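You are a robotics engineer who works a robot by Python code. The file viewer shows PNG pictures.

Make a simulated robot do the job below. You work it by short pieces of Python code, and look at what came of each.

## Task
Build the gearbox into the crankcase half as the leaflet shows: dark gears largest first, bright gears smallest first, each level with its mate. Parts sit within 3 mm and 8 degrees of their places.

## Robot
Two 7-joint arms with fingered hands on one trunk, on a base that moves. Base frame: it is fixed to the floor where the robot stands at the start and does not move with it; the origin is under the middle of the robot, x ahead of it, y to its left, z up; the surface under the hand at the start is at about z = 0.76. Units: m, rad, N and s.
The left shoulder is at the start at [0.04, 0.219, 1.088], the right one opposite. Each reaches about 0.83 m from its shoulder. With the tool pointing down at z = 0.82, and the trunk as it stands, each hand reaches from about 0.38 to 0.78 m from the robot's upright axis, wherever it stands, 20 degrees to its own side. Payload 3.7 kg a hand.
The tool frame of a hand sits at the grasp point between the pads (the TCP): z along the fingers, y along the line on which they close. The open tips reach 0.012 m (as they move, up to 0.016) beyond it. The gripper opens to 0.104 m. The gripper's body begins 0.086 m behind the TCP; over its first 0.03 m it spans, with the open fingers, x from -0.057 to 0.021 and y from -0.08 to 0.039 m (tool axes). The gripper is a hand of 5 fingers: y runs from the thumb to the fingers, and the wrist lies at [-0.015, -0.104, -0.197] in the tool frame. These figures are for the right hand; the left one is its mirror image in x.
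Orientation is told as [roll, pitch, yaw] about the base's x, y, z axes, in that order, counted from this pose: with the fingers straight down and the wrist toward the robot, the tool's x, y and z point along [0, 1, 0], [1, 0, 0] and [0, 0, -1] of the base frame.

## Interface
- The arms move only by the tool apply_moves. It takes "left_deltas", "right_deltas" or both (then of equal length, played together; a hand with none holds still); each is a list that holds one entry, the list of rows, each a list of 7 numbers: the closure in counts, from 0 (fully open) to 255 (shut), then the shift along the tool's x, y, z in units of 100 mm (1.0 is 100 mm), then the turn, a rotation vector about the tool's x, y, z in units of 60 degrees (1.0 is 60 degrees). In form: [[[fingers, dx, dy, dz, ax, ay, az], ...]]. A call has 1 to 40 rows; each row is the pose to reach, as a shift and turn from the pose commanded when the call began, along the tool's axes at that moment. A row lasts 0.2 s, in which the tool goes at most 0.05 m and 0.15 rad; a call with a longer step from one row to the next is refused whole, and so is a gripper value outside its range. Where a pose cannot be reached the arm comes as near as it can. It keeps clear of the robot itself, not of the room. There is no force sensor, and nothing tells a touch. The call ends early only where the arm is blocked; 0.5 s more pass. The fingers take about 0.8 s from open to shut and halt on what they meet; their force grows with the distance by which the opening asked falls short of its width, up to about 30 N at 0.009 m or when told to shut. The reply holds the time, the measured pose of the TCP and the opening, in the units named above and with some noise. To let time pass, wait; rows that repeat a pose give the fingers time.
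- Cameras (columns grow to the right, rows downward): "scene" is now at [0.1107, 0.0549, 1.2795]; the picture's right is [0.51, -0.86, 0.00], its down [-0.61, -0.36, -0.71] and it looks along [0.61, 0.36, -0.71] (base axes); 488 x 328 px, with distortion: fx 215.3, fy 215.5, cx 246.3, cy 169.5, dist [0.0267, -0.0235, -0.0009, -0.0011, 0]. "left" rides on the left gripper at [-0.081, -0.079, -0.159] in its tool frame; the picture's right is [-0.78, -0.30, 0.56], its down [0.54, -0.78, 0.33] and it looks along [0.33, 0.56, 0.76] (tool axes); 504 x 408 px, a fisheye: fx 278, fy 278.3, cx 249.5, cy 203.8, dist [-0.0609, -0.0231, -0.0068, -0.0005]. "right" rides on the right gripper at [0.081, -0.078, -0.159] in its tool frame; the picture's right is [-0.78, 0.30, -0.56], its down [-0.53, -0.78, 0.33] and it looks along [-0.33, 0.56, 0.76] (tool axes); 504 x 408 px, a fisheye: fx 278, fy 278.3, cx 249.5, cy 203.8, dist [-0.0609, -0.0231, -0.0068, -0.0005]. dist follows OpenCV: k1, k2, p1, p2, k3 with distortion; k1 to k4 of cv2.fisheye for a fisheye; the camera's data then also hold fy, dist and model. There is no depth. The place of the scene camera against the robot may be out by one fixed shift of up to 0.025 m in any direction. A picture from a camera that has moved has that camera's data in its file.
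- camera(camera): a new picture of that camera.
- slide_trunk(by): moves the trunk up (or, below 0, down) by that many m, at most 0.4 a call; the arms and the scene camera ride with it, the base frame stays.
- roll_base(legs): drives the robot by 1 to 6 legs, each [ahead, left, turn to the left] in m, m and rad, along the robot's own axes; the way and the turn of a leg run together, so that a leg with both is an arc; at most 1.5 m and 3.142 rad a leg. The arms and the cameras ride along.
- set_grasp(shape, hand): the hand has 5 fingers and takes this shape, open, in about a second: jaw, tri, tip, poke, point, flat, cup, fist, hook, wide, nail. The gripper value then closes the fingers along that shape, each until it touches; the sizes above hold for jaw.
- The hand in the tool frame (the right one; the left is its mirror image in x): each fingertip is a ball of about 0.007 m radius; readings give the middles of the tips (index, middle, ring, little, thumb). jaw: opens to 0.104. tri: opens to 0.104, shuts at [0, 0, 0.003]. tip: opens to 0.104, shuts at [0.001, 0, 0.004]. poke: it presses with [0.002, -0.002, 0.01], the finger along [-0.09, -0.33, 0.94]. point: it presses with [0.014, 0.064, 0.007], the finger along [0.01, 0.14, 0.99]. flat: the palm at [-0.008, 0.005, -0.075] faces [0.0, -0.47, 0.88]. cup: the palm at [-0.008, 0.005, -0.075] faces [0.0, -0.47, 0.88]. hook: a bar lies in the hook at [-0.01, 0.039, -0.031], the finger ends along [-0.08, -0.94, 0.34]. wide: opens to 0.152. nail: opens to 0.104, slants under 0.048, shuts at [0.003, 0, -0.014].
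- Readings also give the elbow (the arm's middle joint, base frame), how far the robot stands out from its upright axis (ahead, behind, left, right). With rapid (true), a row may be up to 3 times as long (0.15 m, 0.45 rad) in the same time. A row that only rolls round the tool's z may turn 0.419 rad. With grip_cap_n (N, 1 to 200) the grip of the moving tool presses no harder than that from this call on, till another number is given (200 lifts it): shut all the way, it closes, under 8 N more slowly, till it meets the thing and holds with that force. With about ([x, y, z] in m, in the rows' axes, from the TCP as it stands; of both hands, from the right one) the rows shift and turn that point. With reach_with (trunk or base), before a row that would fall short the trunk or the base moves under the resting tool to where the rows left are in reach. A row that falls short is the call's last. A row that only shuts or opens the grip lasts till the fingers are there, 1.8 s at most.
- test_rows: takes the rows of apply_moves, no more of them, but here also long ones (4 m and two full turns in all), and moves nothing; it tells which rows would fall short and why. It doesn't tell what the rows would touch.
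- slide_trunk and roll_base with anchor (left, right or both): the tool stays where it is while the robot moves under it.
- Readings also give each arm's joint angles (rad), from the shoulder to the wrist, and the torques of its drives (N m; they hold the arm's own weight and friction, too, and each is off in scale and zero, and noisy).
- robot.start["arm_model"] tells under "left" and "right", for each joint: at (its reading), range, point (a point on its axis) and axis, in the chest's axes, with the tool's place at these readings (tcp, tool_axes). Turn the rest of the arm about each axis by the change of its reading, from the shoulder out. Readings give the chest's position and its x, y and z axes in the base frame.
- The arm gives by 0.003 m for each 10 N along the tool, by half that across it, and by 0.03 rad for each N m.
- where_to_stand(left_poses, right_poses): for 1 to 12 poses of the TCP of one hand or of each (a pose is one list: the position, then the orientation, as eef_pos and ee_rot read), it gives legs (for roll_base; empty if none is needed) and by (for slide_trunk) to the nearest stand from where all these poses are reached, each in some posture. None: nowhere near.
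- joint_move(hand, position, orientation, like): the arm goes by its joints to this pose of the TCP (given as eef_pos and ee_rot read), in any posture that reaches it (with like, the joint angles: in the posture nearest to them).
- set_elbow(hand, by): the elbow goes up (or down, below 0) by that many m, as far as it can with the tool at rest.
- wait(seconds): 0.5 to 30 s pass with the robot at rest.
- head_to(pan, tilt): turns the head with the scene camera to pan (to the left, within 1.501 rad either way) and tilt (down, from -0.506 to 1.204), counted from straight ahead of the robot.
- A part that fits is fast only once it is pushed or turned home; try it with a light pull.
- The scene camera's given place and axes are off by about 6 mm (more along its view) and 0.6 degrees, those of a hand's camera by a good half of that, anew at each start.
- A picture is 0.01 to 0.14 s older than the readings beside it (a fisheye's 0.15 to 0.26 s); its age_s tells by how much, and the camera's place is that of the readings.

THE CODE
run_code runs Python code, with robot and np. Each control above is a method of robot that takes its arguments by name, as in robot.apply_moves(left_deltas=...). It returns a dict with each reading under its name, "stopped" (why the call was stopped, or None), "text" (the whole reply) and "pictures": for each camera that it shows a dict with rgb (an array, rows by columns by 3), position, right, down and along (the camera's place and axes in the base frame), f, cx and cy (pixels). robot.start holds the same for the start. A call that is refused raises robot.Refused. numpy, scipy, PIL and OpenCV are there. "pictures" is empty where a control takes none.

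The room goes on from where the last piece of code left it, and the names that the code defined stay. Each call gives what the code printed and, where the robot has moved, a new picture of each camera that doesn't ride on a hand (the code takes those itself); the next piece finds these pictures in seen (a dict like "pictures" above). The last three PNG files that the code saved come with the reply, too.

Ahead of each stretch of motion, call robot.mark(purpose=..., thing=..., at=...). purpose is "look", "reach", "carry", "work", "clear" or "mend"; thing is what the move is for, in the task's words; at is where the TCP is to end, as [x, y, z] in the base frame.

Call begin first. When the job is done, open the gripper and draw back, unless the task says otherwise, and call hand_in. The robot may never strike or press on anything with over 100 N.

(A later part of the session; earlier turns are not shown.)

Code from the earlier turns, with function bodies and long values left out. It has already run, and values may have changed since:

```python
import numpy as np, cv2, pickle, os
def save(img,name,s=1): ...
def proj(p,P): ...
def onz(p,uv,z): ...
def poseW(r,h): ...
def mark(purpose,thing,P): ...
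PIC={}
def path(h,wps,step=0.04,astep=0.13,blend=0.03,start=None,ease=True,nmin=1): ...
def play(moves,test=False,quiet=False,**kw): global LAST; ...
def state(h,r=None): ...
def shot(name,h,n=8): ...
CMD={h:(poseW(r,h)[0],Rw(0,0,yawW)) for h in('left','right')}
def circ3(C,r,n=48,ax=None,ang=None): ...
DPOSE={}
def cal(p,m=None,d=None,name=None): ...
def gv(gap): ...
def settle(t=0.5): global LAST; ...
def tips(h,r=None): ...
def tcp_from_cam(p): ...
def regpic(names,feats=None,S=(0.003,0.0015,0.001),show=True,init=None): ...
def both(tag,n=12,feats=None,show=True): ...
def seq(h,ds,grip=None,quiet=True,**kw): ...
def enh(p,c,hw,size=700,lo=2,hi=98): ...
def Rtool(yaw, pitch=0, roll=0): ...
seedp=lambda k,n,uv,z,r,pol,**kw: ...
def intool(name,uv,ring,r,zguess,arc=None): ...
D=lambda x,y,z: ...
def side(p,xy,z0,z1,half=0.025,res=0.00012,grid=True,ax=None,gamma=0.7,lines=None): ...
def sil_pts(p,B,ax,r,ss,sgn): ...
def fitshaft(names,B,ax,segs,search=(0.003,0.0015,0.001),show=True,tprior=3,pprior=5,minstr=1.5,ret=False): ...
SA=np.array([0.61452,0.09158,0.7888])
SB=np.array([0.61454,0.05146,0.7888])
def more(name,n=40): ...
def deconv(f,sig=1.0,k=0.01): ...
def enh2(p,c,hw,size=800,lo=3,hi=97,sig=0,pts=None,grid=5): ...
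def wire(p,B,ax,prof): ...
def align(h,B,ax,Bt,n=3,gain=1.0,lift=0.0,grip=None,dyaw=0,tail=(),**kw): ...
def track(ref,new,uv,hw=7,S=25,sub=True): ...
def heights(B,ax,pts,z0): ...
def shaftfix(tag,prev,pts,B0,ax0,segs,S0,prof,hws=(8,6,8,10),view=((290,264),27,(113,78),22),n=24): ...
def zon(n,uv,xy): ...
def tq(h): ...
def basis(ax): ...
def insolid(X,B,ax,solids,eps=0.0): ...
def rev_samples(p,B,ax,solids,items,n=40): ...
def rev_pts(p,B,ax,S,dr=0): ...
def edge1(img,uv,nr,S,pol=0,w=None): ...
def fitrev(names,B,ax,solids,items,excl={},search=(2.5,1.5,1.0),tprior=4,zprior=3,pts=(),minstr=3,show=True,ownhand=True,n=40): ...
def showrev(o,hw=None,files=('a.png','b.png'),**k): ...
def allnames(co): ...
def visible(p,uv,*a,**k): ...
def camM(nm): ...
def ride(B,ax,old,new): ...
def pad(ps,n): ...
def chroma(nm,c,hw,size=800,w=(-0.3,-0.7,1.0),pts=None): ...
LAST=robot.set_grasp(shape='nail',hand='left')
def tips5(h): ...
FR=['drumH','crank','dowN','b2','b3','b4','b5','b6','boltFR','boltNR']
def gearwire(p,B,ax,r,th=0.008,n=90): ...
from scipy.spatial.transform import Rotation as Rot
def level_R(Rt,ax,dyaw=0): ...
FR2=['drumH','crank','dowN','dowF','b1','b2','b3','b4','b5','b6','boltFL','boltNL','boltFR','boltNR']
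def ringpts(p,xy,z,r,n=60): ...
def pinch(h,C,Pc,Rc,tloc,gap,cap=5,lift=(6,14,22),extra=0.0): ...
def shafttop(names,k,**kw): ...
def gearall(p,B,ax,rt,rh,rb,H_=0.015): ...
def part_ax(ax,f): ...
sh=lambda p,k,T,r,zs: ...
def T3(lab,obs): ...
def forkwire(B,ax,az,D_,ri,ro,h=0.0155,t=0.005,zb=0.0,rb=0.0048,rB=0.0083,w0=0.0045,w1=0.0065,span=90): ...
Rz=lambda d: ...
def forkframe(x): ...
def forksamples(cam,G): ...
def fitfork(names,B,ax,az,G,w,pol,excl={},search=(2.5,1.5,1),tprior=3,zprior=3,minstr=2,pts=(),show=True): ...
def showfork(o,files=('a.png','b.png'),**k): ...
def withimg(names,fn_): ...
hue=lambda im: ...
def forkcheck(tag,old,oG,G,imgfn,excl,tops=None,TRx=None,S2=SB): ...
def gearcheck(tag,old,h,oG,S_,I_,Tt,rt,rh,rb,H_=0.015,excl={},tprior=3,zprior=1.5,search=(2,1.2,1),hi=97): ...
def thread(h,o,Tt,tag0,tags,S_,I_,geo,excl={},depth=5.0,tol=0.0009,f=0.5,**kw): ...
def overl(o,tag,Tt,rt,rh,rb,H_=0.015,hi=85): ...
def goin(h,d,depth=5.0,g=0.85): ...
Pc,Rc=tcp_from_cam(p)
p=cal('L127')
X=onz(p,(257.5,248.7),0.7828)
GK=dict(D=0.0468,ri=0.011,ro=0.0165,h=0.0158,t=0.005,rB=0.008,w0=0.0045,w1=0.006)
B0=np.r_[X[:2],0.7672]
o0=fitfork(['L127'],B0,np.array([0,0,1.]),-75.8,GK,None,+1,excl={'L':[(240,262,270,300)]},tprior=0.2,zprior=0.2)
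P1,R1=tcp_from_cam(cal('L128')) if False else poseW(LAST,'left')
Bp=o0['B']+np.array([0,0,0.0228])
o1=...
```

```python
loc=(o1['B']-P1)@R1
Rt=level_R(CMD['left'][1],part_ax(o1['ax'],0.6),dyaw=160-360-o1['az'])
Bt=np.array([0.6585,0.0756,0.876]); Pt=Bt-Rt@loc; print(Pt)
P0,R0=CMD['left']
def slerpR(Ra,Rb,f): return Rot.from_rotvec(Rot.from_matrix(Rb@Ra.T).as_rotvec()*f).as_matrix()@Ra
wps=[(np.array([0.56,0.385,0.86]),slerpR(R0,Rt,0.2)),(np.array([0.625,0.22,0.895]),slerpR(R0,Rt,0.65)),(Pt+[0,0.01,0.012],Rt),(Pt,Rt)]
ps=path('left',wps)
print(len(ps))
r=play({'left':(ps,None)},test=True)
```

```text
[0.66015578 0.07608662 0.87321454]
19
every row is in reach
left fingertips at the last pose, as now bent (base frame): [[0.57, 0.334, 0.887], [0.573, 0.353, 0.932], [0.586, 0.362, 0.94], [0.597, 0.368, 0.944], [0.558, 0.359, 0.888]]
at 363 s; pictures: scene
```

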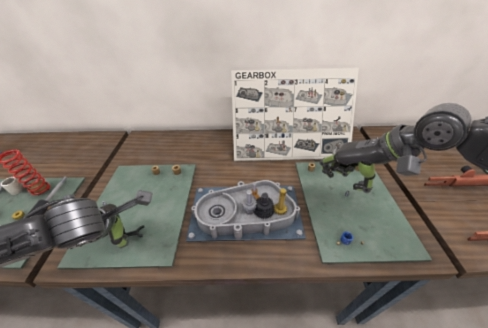

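```python
r=play({'left':(ps,None)},quiet=True); settle(); state('left')
shot('L129','left',30); shot('R129','right',30)
regpic(['L129'],feats=FR2); regpic(['R129'],feats=FR)
Bp,axp=ride(o1['B'],o1['ax'],'L128','L129'); _,up_=ride(o1['B'],o1['u'],'L128','L129'); azp=np.degrees(np.arctan2(up_[1],up_[0]))
print(Bp,np.degrees(axp[:2]),azp)
W_=forkwire(Bp,axp,azp,GK['D'],GK['ri'],GK['ro'],h=GK['h'])
cL,cR=cal('L129'),cal('R129')
cr=np.round(proj(cR,Bp+up_*0.023)[0]); cl=np.round(proj(cL,Bp+up_*0.023)[0])
save(enh2(PIC['L129'],tuple(cl),64,pts=proj(cL,W_)),'a.png'); save(enh2(PIC['R129'],tuple(cr),44,pts=proj(cR,W_)),'b.png')
```

```text
left t 368.1 P [0.6607 0.0749 0.872 ] rpy [  0.6  -0.8 -89.4] err mm [ 0.6 -1.2 -1.2] deg [ 0.09 -0.1  -0.09] gap 0.0116 q [1.386, 0.377, -1.318, 1.3, 1.766, -1.176, -0.724]
L129 [ 0.75  0.53 -0.13] [ 0.01 -0.05  0.07] {'crank': 5.1, 'dowN': 10.2, 'dowF': 14.4, 'b1': 2.7, 'b2': 9.6, 'b3': 7.3, 'b4': 10.1, 'b5': 4.1, 'boltNR': 1.1}
R129 [ 0.76 -0.27  0.66] [ 0.03 -0.13  0.04] {'drumH': 2.7, 'crank': 9.0, 'dowN': 0.5, 'b2': 1.4, 'b3': 2.7, 'b4': 1.8, 'b5': 9.8, 'b6': 6.1, 'boltFR': 1.4, 'boltNR': 1.3}
[0.65934212 0.07580307 0.8757235 ] [ 0.38385553 -1.85517646] 160.20167788487686
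at 368 s; pictures: scene, a.png, b.png
```

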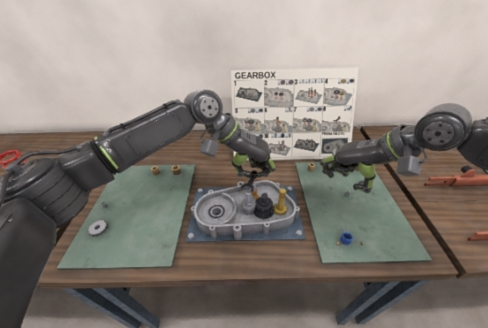

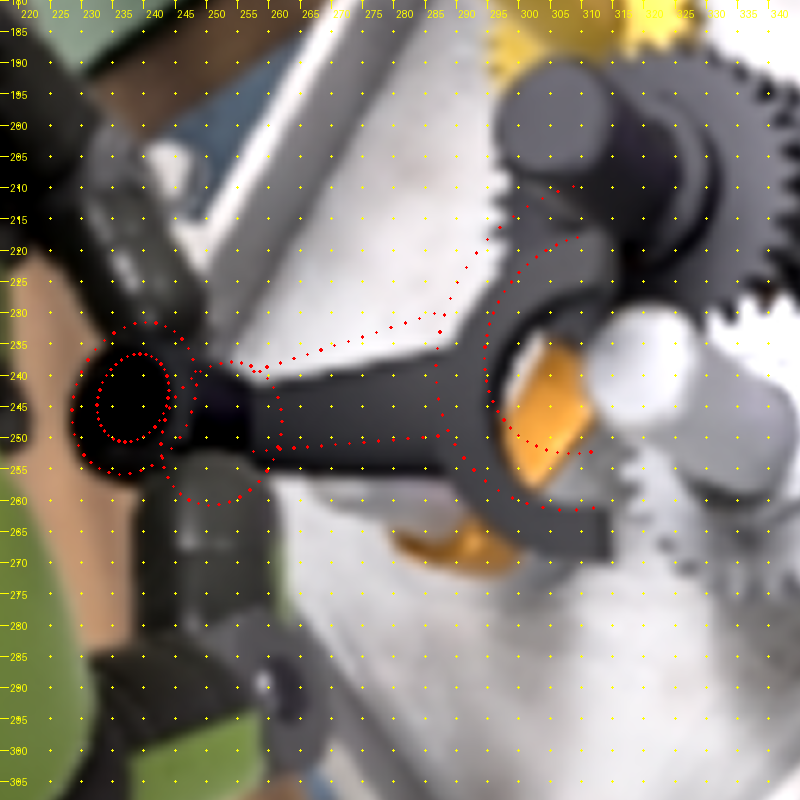

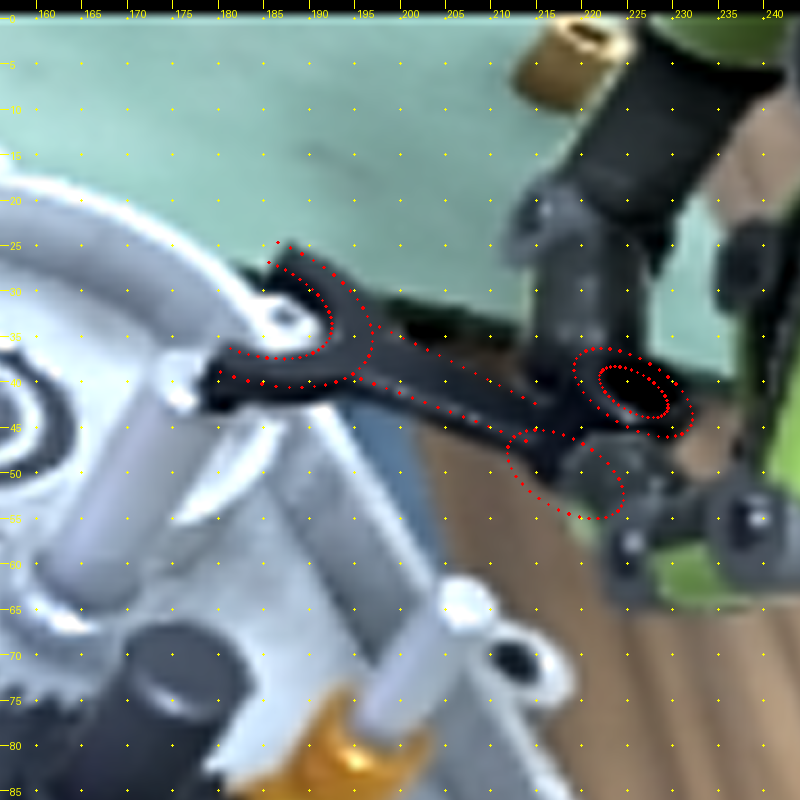

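```python
exK={'L':[(236,251,266,300),(225,200,253,238),(297,180,340,228)],'R':[(215,43,235,60),(212,20,228,38)]}
for az0 in (165,):
    o2=fitfork(['L129','R129'],Bp,axp,az0,GK,None,+1,excl=exK,tprior=4,zprior=1.5,search=(3,2,1.2,1),minstr=2)
showfork(o2)
TR,oR=shafttop(['R129'],'rod',s0=0.04)
print(o2['B']-TR,o2['C'][:2]-SA[:2])
```

```text
B [0.65946 0.07663 0.87674] tilt [ 3.26 -1.95] az 164.2 sd [0.16 0.22 0.24] [0.38 0.74 0.27] [(21, 24), (48, 59)] dr [-0.1 -0.4 -0.   0.1 -0.4 -0.1]
B [0.65934 0.07601 0.7888 ] tilt deg [-0.25  0.15] sd mm [0.8 1.  0.3] [0.76 0.9 ] {'R129': (41, 44)} dr [0.3, -0.3]
rod [0.6591 0.0762 0.8511] [0.57 0.57]
[0.00039059 0.00046161 0.02563515] [-0.00001109 -0.00227927]
at 368 s; pictures: a.png, b.png
```

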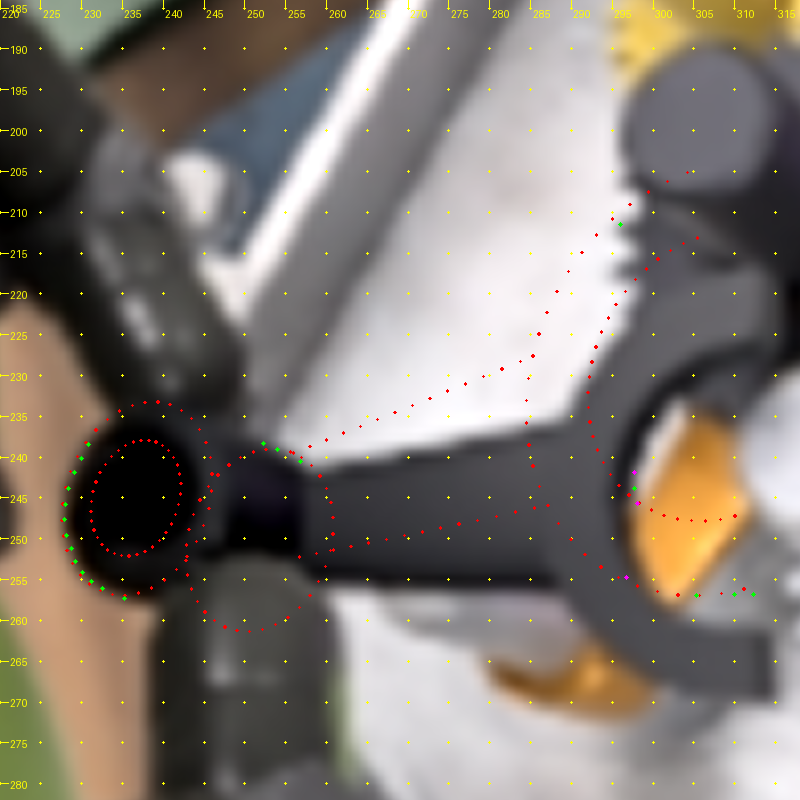

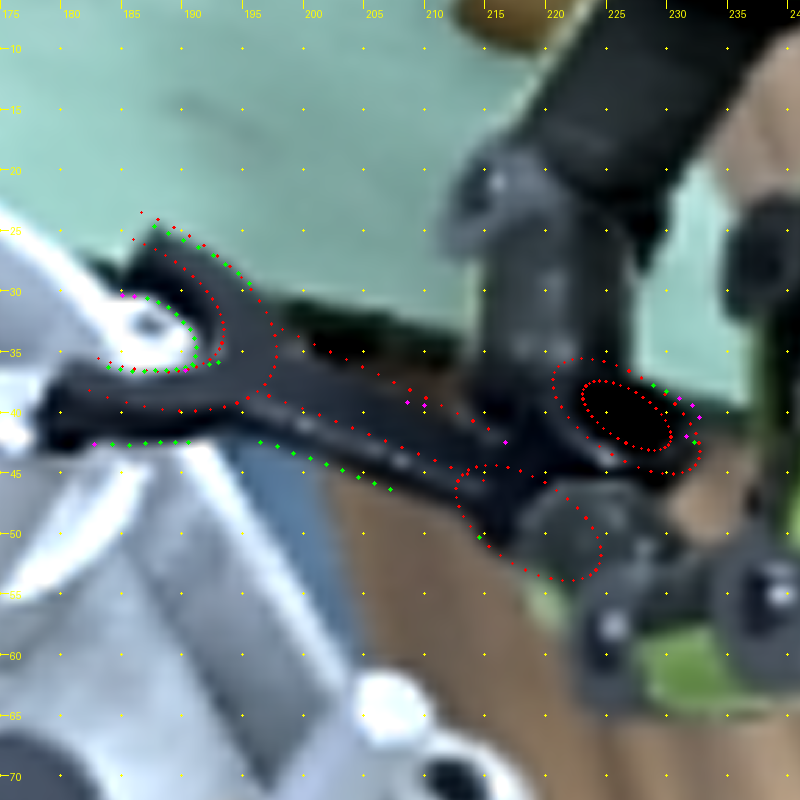

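```python
best=[]
for az0 in (154,156,158):
  for tx in (-6,-3,0):
    a0=np.array([np.radians(tx),np.radians(-1),1]); a0/=np.linalg.norm(a0)
    o=fitfork(['L129','R129'],Bp,a0,az0,GK,None,+1,excl=exK,tprior=5,zprior=1.5,search=(3,2,1.2,1),minstr=2)
    best.append((sum(int((abs(r)<0.5).sum()) for r in o['R']),o))
o2=max(best,key=lambda t:t[0])[1]
showfork(o2)
print(o2['B']-TR,o2['C'][:2]-SA[:2],np.degrees(o2['ax'][:2]),o2['az'])
```

```text
B [0.66046 0.07635 0.87631] tilt [-1.89 -0.43] az 156.02 sd [0.11 0.14 0.22] [0.36 0.45 0.19] [(71, 75), (49, 63)] dr [-0.2 -0.1  0.1 -0.1  0.1 -0.2]
B [0.66047 0.07634 0.87629] tilt [-1.86 -0.43] az 156.01 sd [0.11 0.14 0.22] [0.36 0.45 0.19] [(70, 75), (50, 63)] dr [-0.2 -0.1  0.1 -0.1  0.1 -0.2]
B [0.66047 0.07634 0.87627] tilt [-1.83 -0.44] az 156.0 sd [0.11 0.14 0.22] [0.36 0.45 0.19] [(70, 75), (50, 63)] dr [-0.2 -0.1  0.1 -0.   0.1 -0.2]
B [0.66046 0.07635 0.87631] tilt [-1.89 -0.43] az 156.02 sd [0.11 0.14 0.22] [0.36 0.45 0.19] [(70, 75), (50, 63)] dr [-0.2 -0.1  0.1 -0.1  0.1 -0.2]
B [0.66046 0.07634 0.87629] tilt [-1.86 -0.44] az 156.01 sd [0.11 0.14 0.22] [0.36 0.45 0.19] [(70, 75), (50, 63)] dr [-0.2 -0.1  0.1 -0.1  0.1 -0.2]
B [0.66046 0.07634 0.87629] tilt [-1.84 -0.43] az 156.01 sd [0.11 0.14 0.22] [0.36 0.45 0.19] [(70, 75), (51, 64)] dr [-0.2 -0.1  0.1 -0.   0.1 -0.2]
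B [0.66046 0.07635 0.87631] tilt [-1.89 -0.43] az 156.02 sd [0.11 0.14 0.22] [0.36 0.45 0.19] [(71, 75), (49, 63)] dr [-0.2 -0.1  0.1 -0.1  0.1 -0.2]
B [0.66047 0.07634 0.87629] tilt [-1.86 -0.43] az 156.01 sd [0.11 0.14 0.22] [0.36 0.45 0.19] [(70, 75), (50, 63)] dr [-0.2 -0.1  0.1 -0.1  0.1 -0.2]
B [0.66047 0.07634 0.87627] tilt [-1.83 -0.44] az 156.0 sd [0.11 0.14 0.22] [0.36 0.45 0.19] [(71, 75), (50, 63)] dr [-0.2 -0.1  0.1 -0.1  0.1 -0.2]
[0.00138985 0.00017409 0.02519007] [0.00321049 0.00381043] [-1.84390329 -0.4283864 ] 156.00622689252876
at 368 s; pictures: a.png, b.png
```

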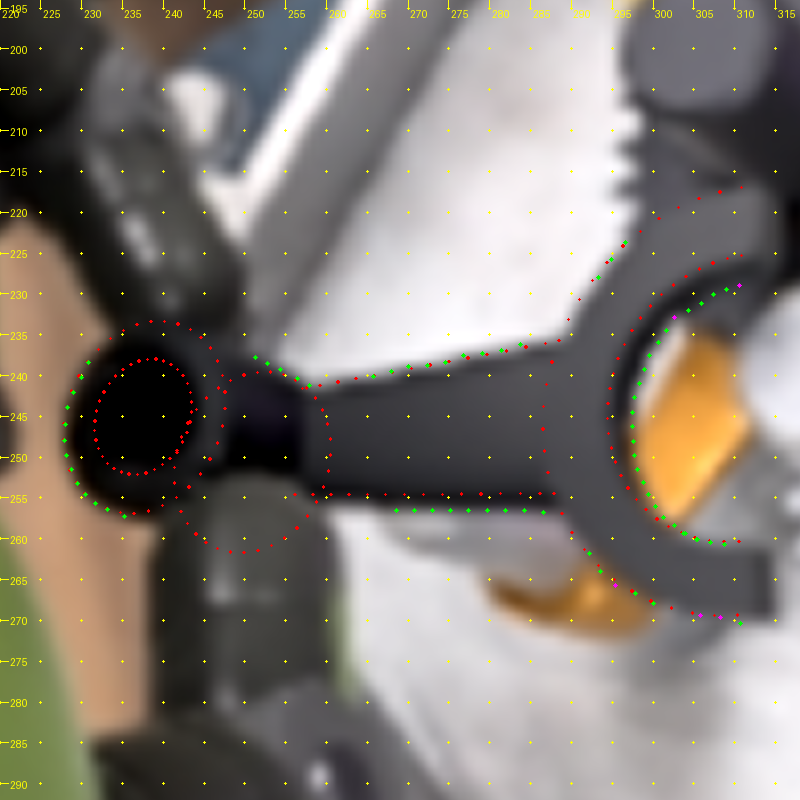

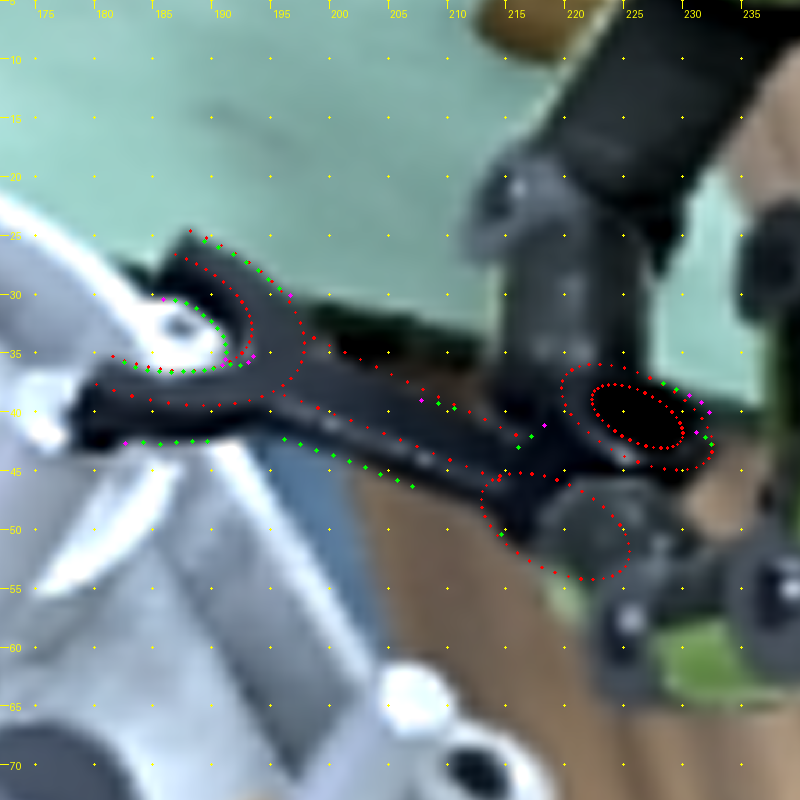

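```python
TRx=np.array([0.6588,0.0759,0.8511])
align('left',o2['B'],o2['ax'],TRx+[0,0,0.0032],n=4,lift=0.004,dyaw=160.4-o2['az'])
def kcheck(tag,old,oG,exL=None,exR=None):
    shot('L'+tag,'left',24); shot('R'+tag,'right',24)
    regpic(['L'+tag],feats=FR2,show=False); regpic(['R'+tag],feats=FR,show=False)
    Bp,axp=ride(oG['B'],oG['ax'],'L'+old,'L'+tag); _,up_=ride(oG['B'],oG['u'],'L'+old,'L'+tag); azp=np.degrees(np.arctan2(up_[1],up_[0]))
    print('ride',np.round((Bp-TRx)*1e3,2),np.round(np.degrees(axp[:2]),2),round(azp,2))
    cR=cal('R'+tag); bt_=proj(cR,Bp+axp*0.008)[0]
    ex={'L':exL or [(236,251,266,300),(225,200,253,238),(297,180,340,228)],'R':[(bt_[0]-8,bt_[1]-1,bt_[0]+16,bt_[1]+16),(bt_[0]-12,bt_[1]-28,bt_[0]+6,bt_[1]-6)]}
    o=fitfork(['L'+tag,'R'+tag],Bp,axp,azp,GK,None,+1,excl=ex,tprior=3,zprior=1.5,search=(2.5,1.5,1),minstr=2)
    print('fit',np.round((o['B']-TRx)*1e3,2),np.round((o['C'][:2]-SA[:2])*1e3,2))
    showfork(o)
    return o
o3=kcheck('130','129',o2)
TRb,oR=shafttop(['R130'],'rod',s0=0.04)
```

```text
left t 369.8 P [0.6572 0.0756 0.8523] rpy [ -1.4  -1.  -84.9] err mm [-1.2  0.   1.1] deg [0.19 0.05 0.01] gap 0.0116 q [1.347, 0.391, -1.33, 1.319, 1.733, -1.127, -0.648]
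ride [-0.95  1.07  4.74] [ 0.13 -0.28] 160.36
B [0.65798 0.07671 0.85516] tilt [ 0.76 -0.65] az 160.24 sd [0.12 0.15 0.23] [0.39 0.68 0.22] [(56, 60), (51, 64)] dr [-0.1 -0.2  0.1  0.   0.1 -0.2]
fit [-0.82  0.81  4.06] [-0.58  0.95]
B [0.65741 0.07319 0.78881] tilt deg [-0.24  0.2 ] sd mm [0.83 1.01 0.3 ] [0.77 0.9 ] {'R130': (41, 49)} dr [0.3, 0.3]
rod [0.6572 0.0734 0.8511] [-1.35 -2.19]
at 370 s; pictures: scene, a.png, b.png
```

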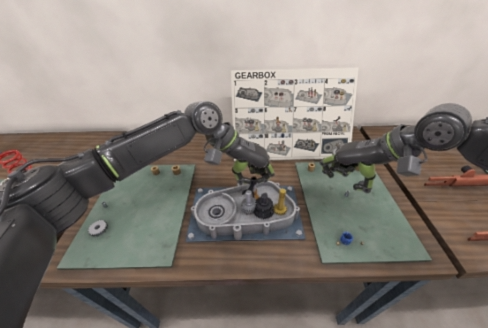

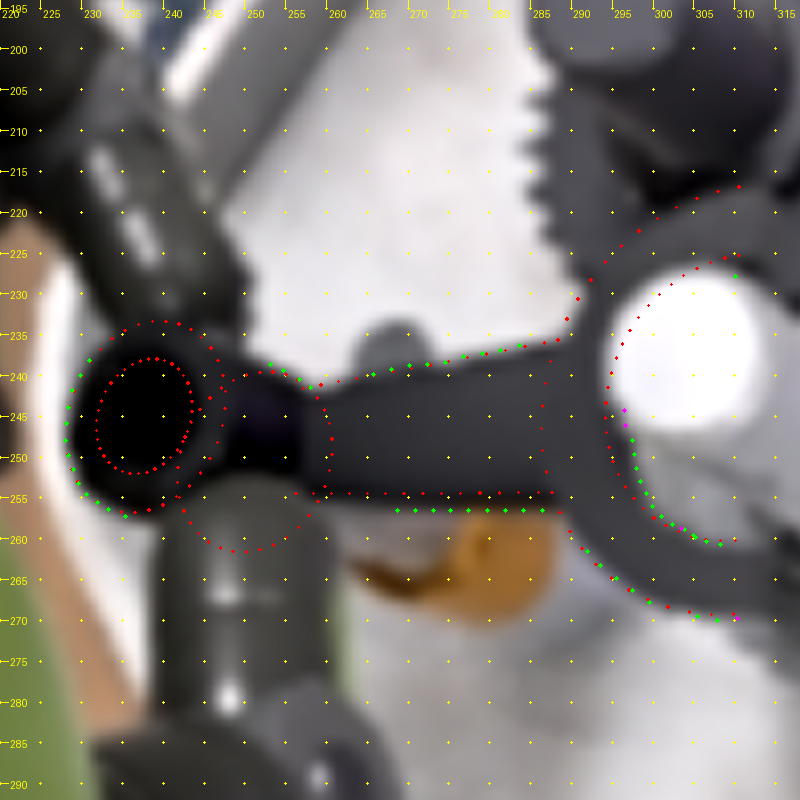

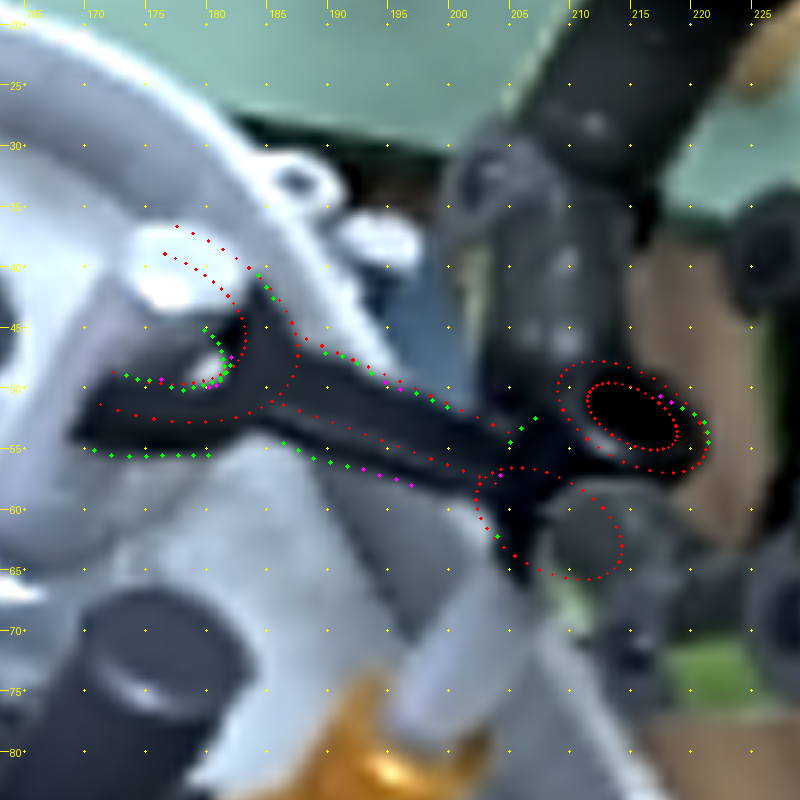

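```python
goin('left',np.array([-0.85,0.85,4.1]),depth=5.0,g=0.9)
o4=kcheck('131','130',o3)
```

```text
{'left_joint torques': [16.6, 0.6, 6.7, 1.5, 0.6, 0.6, -0.1]}
left t 371.7 P [0.6584 0.0743 0.844 ] rpy [ -1.4  -1.  -84.9] err mm [-0.8 -0.5  1.9] deg [0.19 0.05 0.01] gap 0.0124 q [1.342, 0.387, -1.353, 1.307, 1.742, -1.107, -0.663]
{'left_joint torques': [15.7, 0.8, 6.7, 1.6, 0.6, 0.6, -0.2]}
ride [ 0.11 -0.32 -4.55] [ 0.79 -0.53] 160.2
B [0.65859 0.07562 0.84691] tilt [-1.58 -1.89] az 162.22 sd [0.13 0.15 0.24] [0.42 0.69 0.25] [(45, 53), (48, 66)] dr [-0.1  0.1 -0.  -0.1  0.1 -0.2]
fit [-0.21 -0.28 -4.19] [-0.48 -1.64]
at 372 s; pictures: scene, a.png, b.png
```

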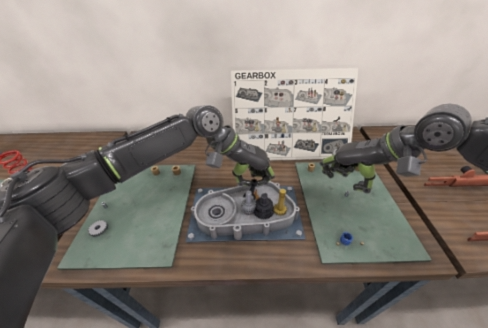

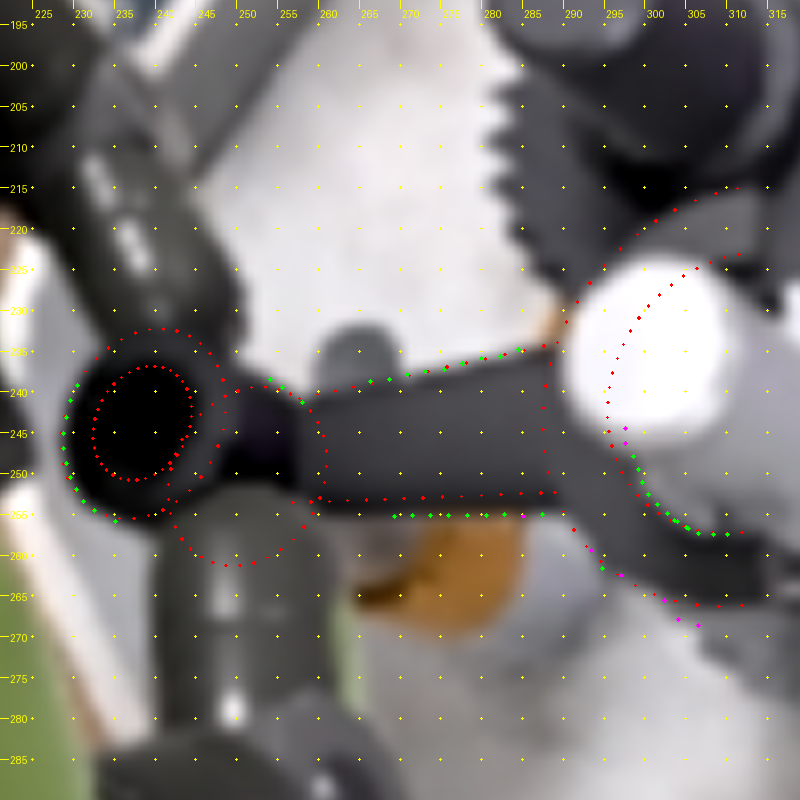

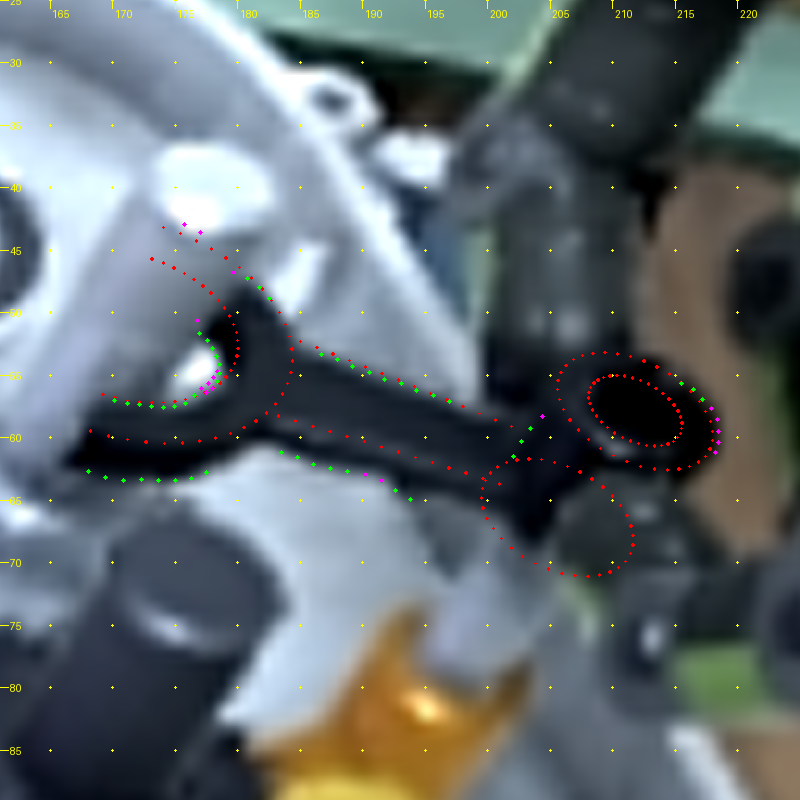

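```python
Bt=np.array([0.6587,0.0758,0.8325])
align('left',o4['B'],part_ax(o4['ax'],0.4),Bt,n=3,dyaw=-1.8); print(tq('left'))
o5=kcheck('132','131',o4,exL=[(236,251,266,300),(225,200,253,238),(280,180,340,246)])
```

```text
left t 373.2 P [0.6591 0.0762 0.8291] rpy [ -2.2  -1.8 -86.6] err mm [-0.1  1.2  1.4] deg [0.15 0.16 0.12] gap 0.0118 q [1.307, 0.377, -1.342, 1.272, 1.759, -1.107, -0.73]
{'left_joint torques': [16.6, 0.9, 6.6, 1.8, 0.6, 0.6, -0.2]}
ride [ -0.06   0.6  -18.83] [-0.85 -0.99] 160.73
B [0.65897 0.07637 0.83261] tilt [-2.64  1.32] az 161.27 sd [0.13 0.15 0.26] [0.47 0.69 0.27] [(40, 46), (53, 57)] dr [ 0.2  0.  -0.2 -0.1  0.2 -0.2]
fit [  0.17   0.47 -18.49] [ 0.18 -0.22]
at 373 s; pictures: scene, a.png, b.png
```

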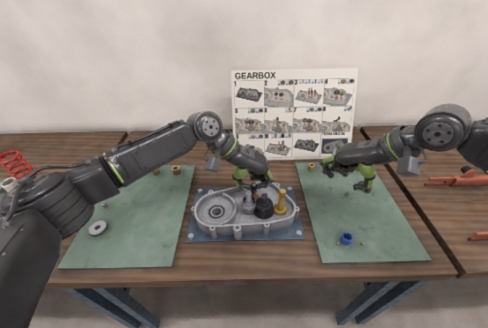

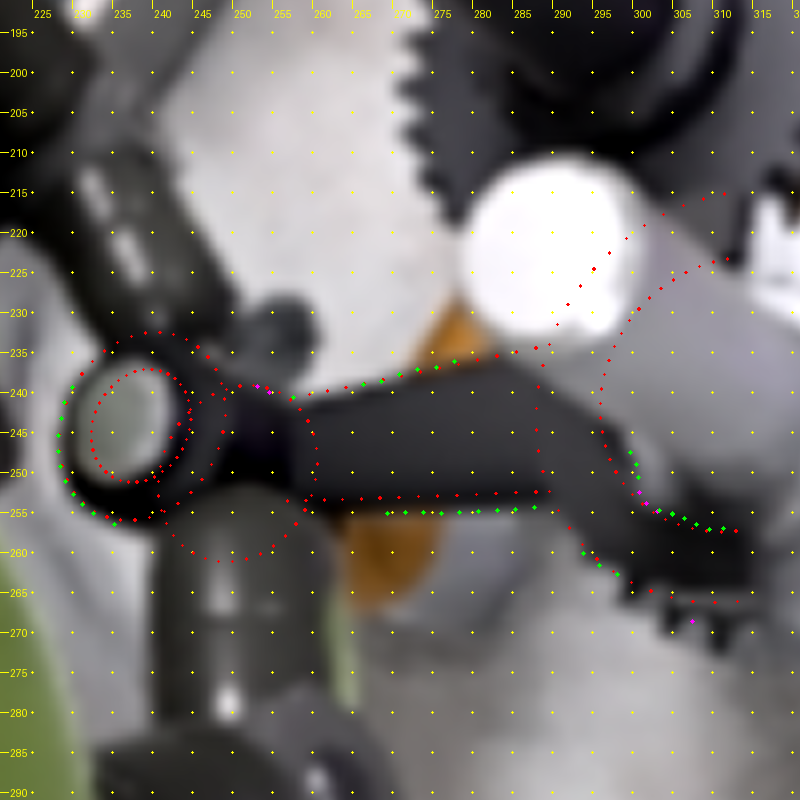

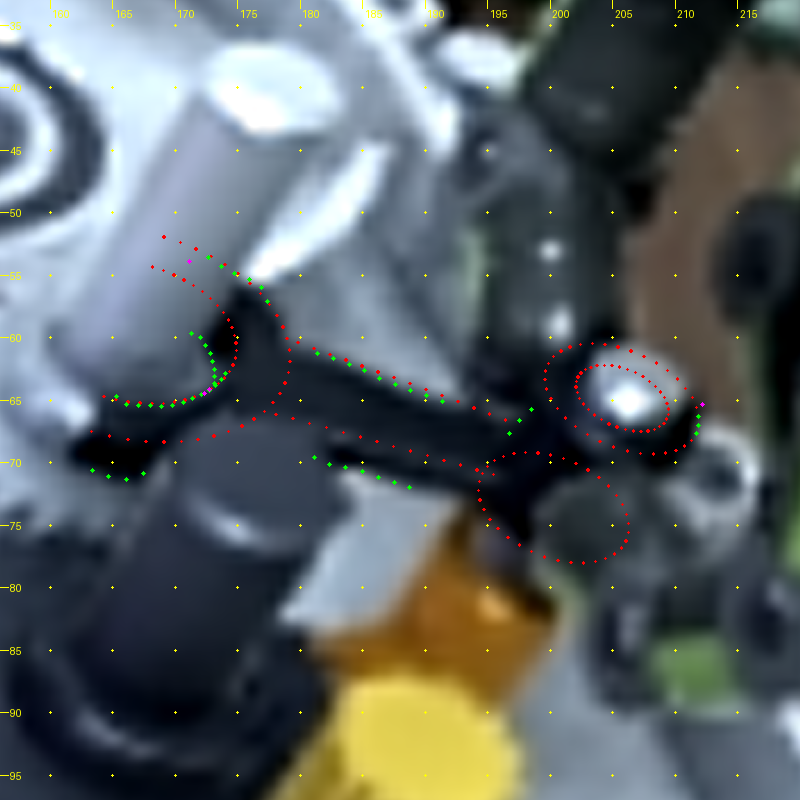

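```python
seq('left',[[0,-0.2,-3],[0,-0.3,-6],[0,-0.3,-8.3]]); print(tq('left'))
o6=kcheck('133','132',o5,exL=[(236,251,266,300),(225,200,253,238),(276,180,340,246)])
```

```text
left t 374.5 P [0.6599 0.0746 0.8211] rpy [ -2.2  -1.8 -86.6] err mm [ 0.7 -0.1  1.7] deg [0.15 0.16 0.12] gap 0.0124 q [1.293, 0.372, -1.342, 1.258, 1.754, -1.1, -0.744]
{'left_joint torques': [15.0, 0.8, 5.7, 1.3, 0.2, 0.4, -0.2]}
ride [  0.86   0.12 -26.21] [-2.82  1.35] 161.33
B [0.65926 0.07587 0.82537] tilt [0.26 2.11] az 160.89 sd [0.16 0.19 0.31] [0.58 0.83 0.31] [(34, 37), (37, 50)] dr [ 0.9 -0.3 -0.2 -0.1  0.1  0.2]
fit [  0.46  -0.03 -25.73] [ 0.52 -0.4 ]
at 374 s; pictures: scene, a.png, b.png
```

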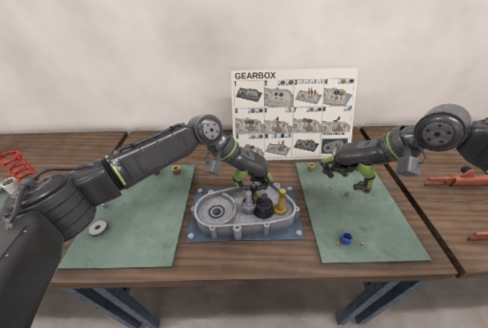

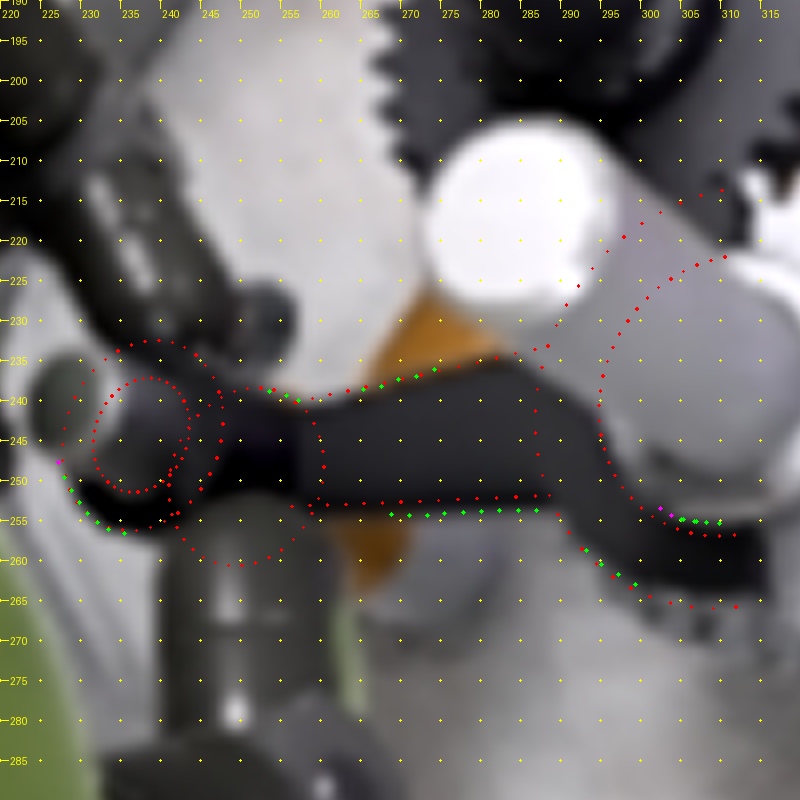

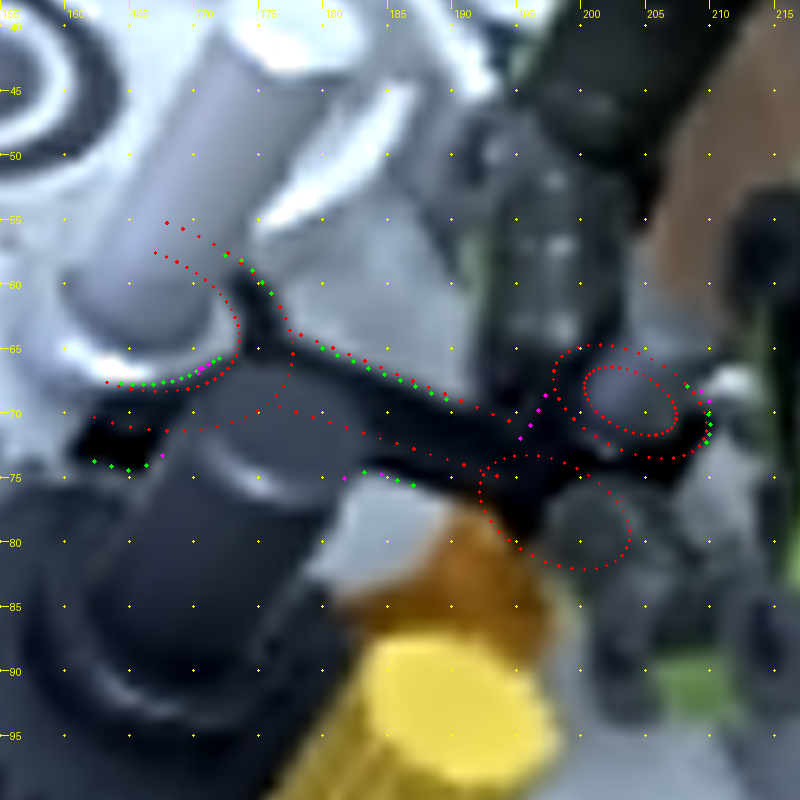

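```python
P,Rt=CMD['left']
mark('clear','black fork',P+[0,0,0.06])
rows=[(P,Rt)]+[(P+np.array([0,0,d]),Rt) for d in (0.006,0.018,0.038,0.06)]
play({'left':(rows,[gv(0.026)]*5)},quiet=True); settle(); state('left')
shot('L134','left',30); shot('R134','right',30)
regpic(['L134'],feats=FR2,show=False); regpic(['R134'],feats=FR,show=False)
cL=cal('L134'); s_=proj(cL,np.r_[SA[:2],0.869])[0]; print(s_)
o7=fitfork(['L134','R134'],np.array([0.6588,0.0758,0.8246]),np.array([0,0,1.]),160.4,GK,None,+1,excl={'L':[(s_[0]-12,s_[1]-12,s_[0]+30,s_[1]+16)],'R':[(168,64,184,80)]},tprior=3,zprior=1.5,search=(2,1.2,1),minstr=2)
showfork(o7)
```

```text
left t 377.1 P [0.6588 0.0732 0.8795] rpy [ -2.2  -1.8 -86.6] err mm [-0.4 -1.4  0.1] deg [0.15 0.16 0.12] gap 0.0259 q [1.381, 0.375, -1.307, 1.288, 1.784, -1.175, -0.675]
[323.67550471 249.46055829]
B [0.65866 0.07556 0.82564] tilt [0.2  0.52] az 160.83 sd [0.11 0.11 0.15] [0.44 0.64 0.25] [(59, 69), (50, 65)] dr [ 0.1 -0.4  0.2  0.1  0.  -0.1]
at 377 s; pictures: scene, a.png, b.png
```

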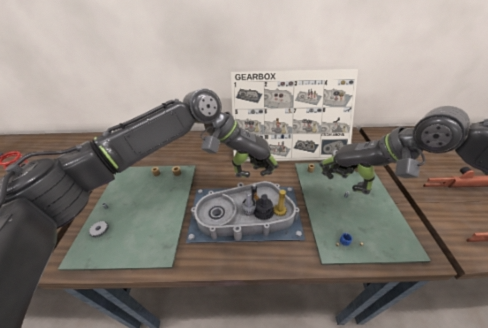

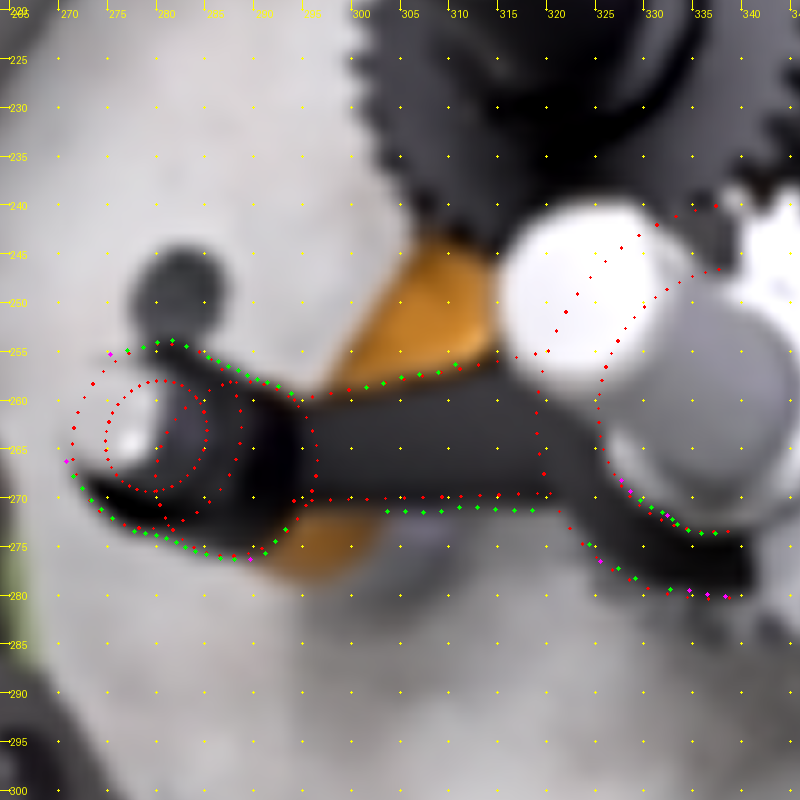

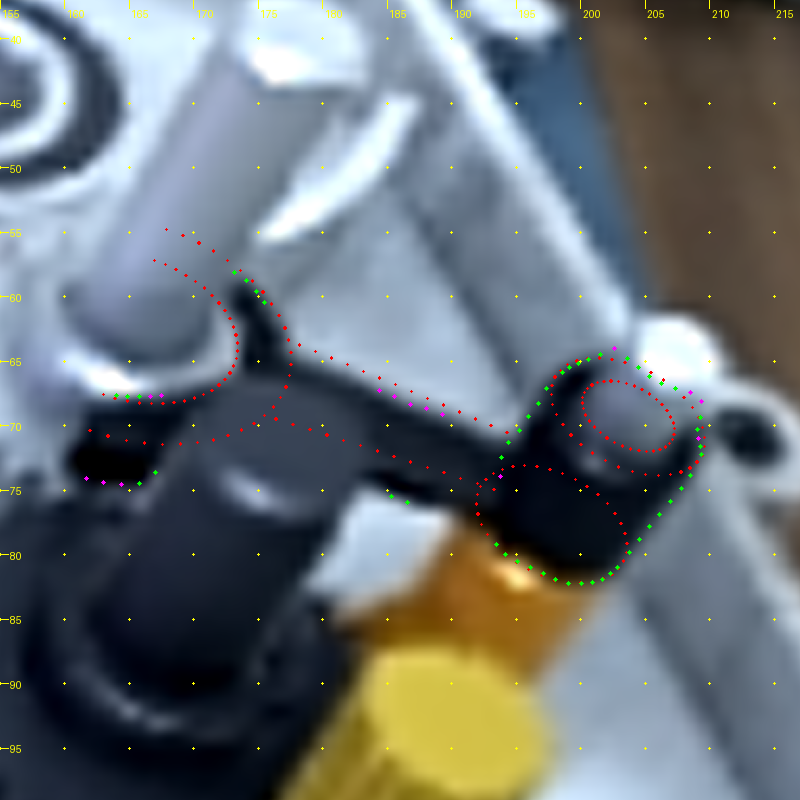

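```python
more('L134',40); more('R134',40)
cL,cR=cal('L134'),cal('R134')
def ringset(c,xy,zs,r): return np.vstack([proj(c,circ3(np.r_[xy[:2],z],r,36)) for z in zs])
for c,nm,fn_,hw in ((cL,'L134','a.png',34),(cR,'R134','b.png',26)):
    cc=np.round(proj(c,np.r_[(SA[:2]+SB[:2])/2,0.83])[0])
    pts=np.vstack([ringset(c,SA,[0.8288],0.0102),ringset(c,SB,[0.8288],0.012),ringset(c,SA,[0.8288],0.0065),ringset(c,SB,[0.8288],0.008)])
    save(enh2(PIC[nm],tuple(cc),hw+10,pts=pts,lo=1,hi=95),fn_)
for k in ('GS','GI','DS','DI','D3J'):
    print(k,globals().get(k))
```

```text
GS [(0, 0.008, 0.017, 0.0078)]
GI [('c', 0.008, 0.0078, {'inner': 1, 'pol': 1}), ('c', 0, 0.0078, {'inner': 1, 'w': (0.5, 0.5, -1), 'pol': 1, 'pics': 'L'})]
DS [(0, 0.008, 0.027, 0.0085)]
DI [('c', 0.008, 0.0084, {'inner': 1}), ('c', 0, 0.0084, {'inner': 1, 'pol': -1}), ('c', 0.008, 0.0275, {'pol': 1, 'free': 1, 'pics': 'L'}), ('c', 0, 0.0275, {'pol': 1, 'free': 1, 'pics': 'L'})]
D3J [('c', 0, 0.0084, {'inner': 1, 'pol': -1, 'pics': 'R'}), ('c', 0.008, 0.0222, {'pol': 1}), ('c', 0, 0.0222, {'pol': 1}), ('c', 0.015, 0.012, {'pol': 1, 'pics': 'L'})]
at 377 s; pictures: a.png, b.png
```

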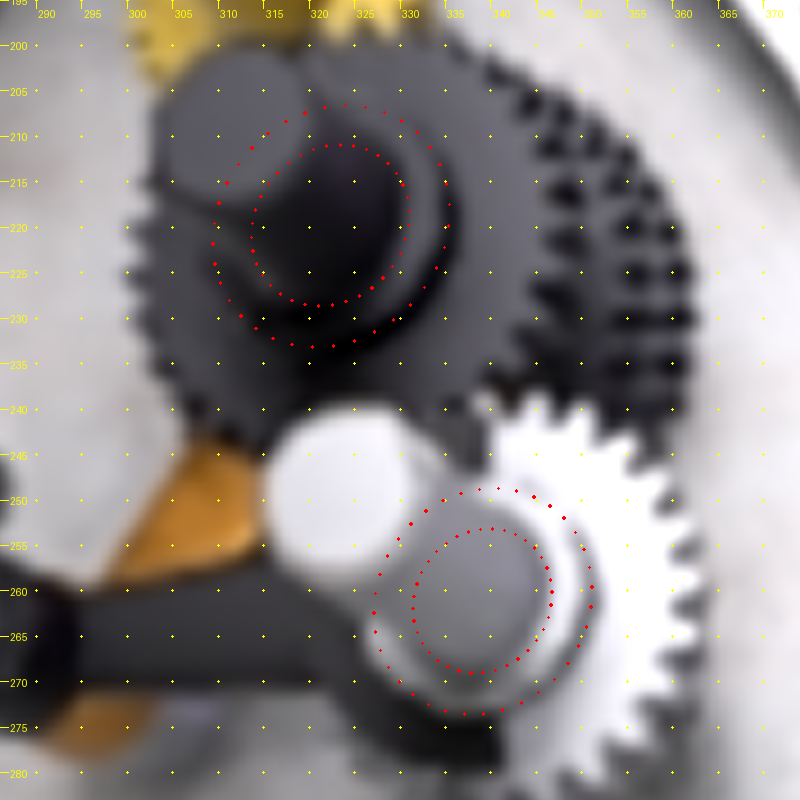

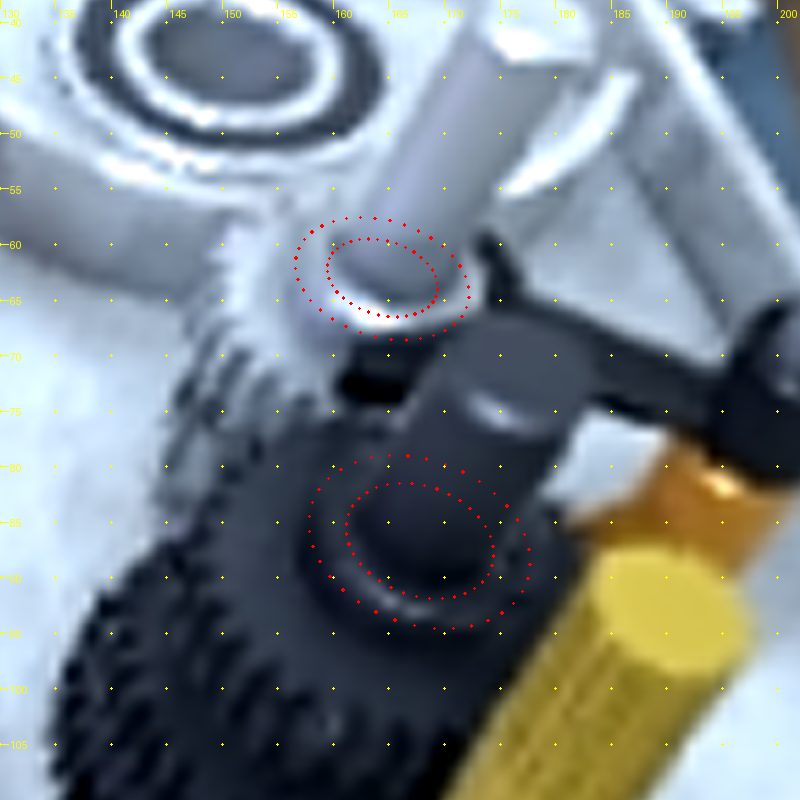

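```python
import os
print(os.getcwd())
fs=sorted(os.listdir('.'),key=lambda n:os.path.getmtime(n))
print([ (n) for n in fs if n.endswith('.png')])
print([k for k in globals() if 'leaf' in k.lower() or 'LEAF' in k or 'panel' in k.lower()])
print(list(PIC.keys())[:80])
```

```text
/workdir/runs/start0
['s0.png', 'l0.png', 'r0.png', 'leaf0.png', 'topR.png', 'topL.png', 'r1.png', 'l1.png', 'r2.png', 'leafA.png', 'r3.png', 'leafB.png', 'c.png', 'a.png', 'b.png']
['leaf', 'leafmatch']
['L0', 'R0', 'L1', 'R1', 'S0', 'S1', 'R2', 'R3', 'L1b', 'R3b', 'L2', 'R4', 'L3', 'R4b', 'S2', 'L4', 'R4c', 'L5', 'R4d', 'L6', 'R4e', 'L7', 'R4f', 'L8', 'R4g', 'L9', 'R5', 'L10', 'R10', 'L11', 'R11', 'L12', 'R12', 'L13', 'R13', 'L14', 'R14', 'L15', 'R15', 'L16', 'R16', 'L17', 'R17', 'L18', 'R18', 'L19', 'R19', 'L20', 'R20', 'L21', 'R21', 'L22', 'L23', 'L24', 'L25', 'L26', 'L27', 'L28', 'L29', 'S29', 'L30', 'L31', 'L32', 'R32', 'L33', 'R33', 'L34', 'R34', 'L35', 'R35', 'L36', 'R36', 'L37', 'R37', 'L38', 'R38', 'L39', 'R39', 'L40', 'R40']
at 377 s; pictures: none, as the robot has not moved
```

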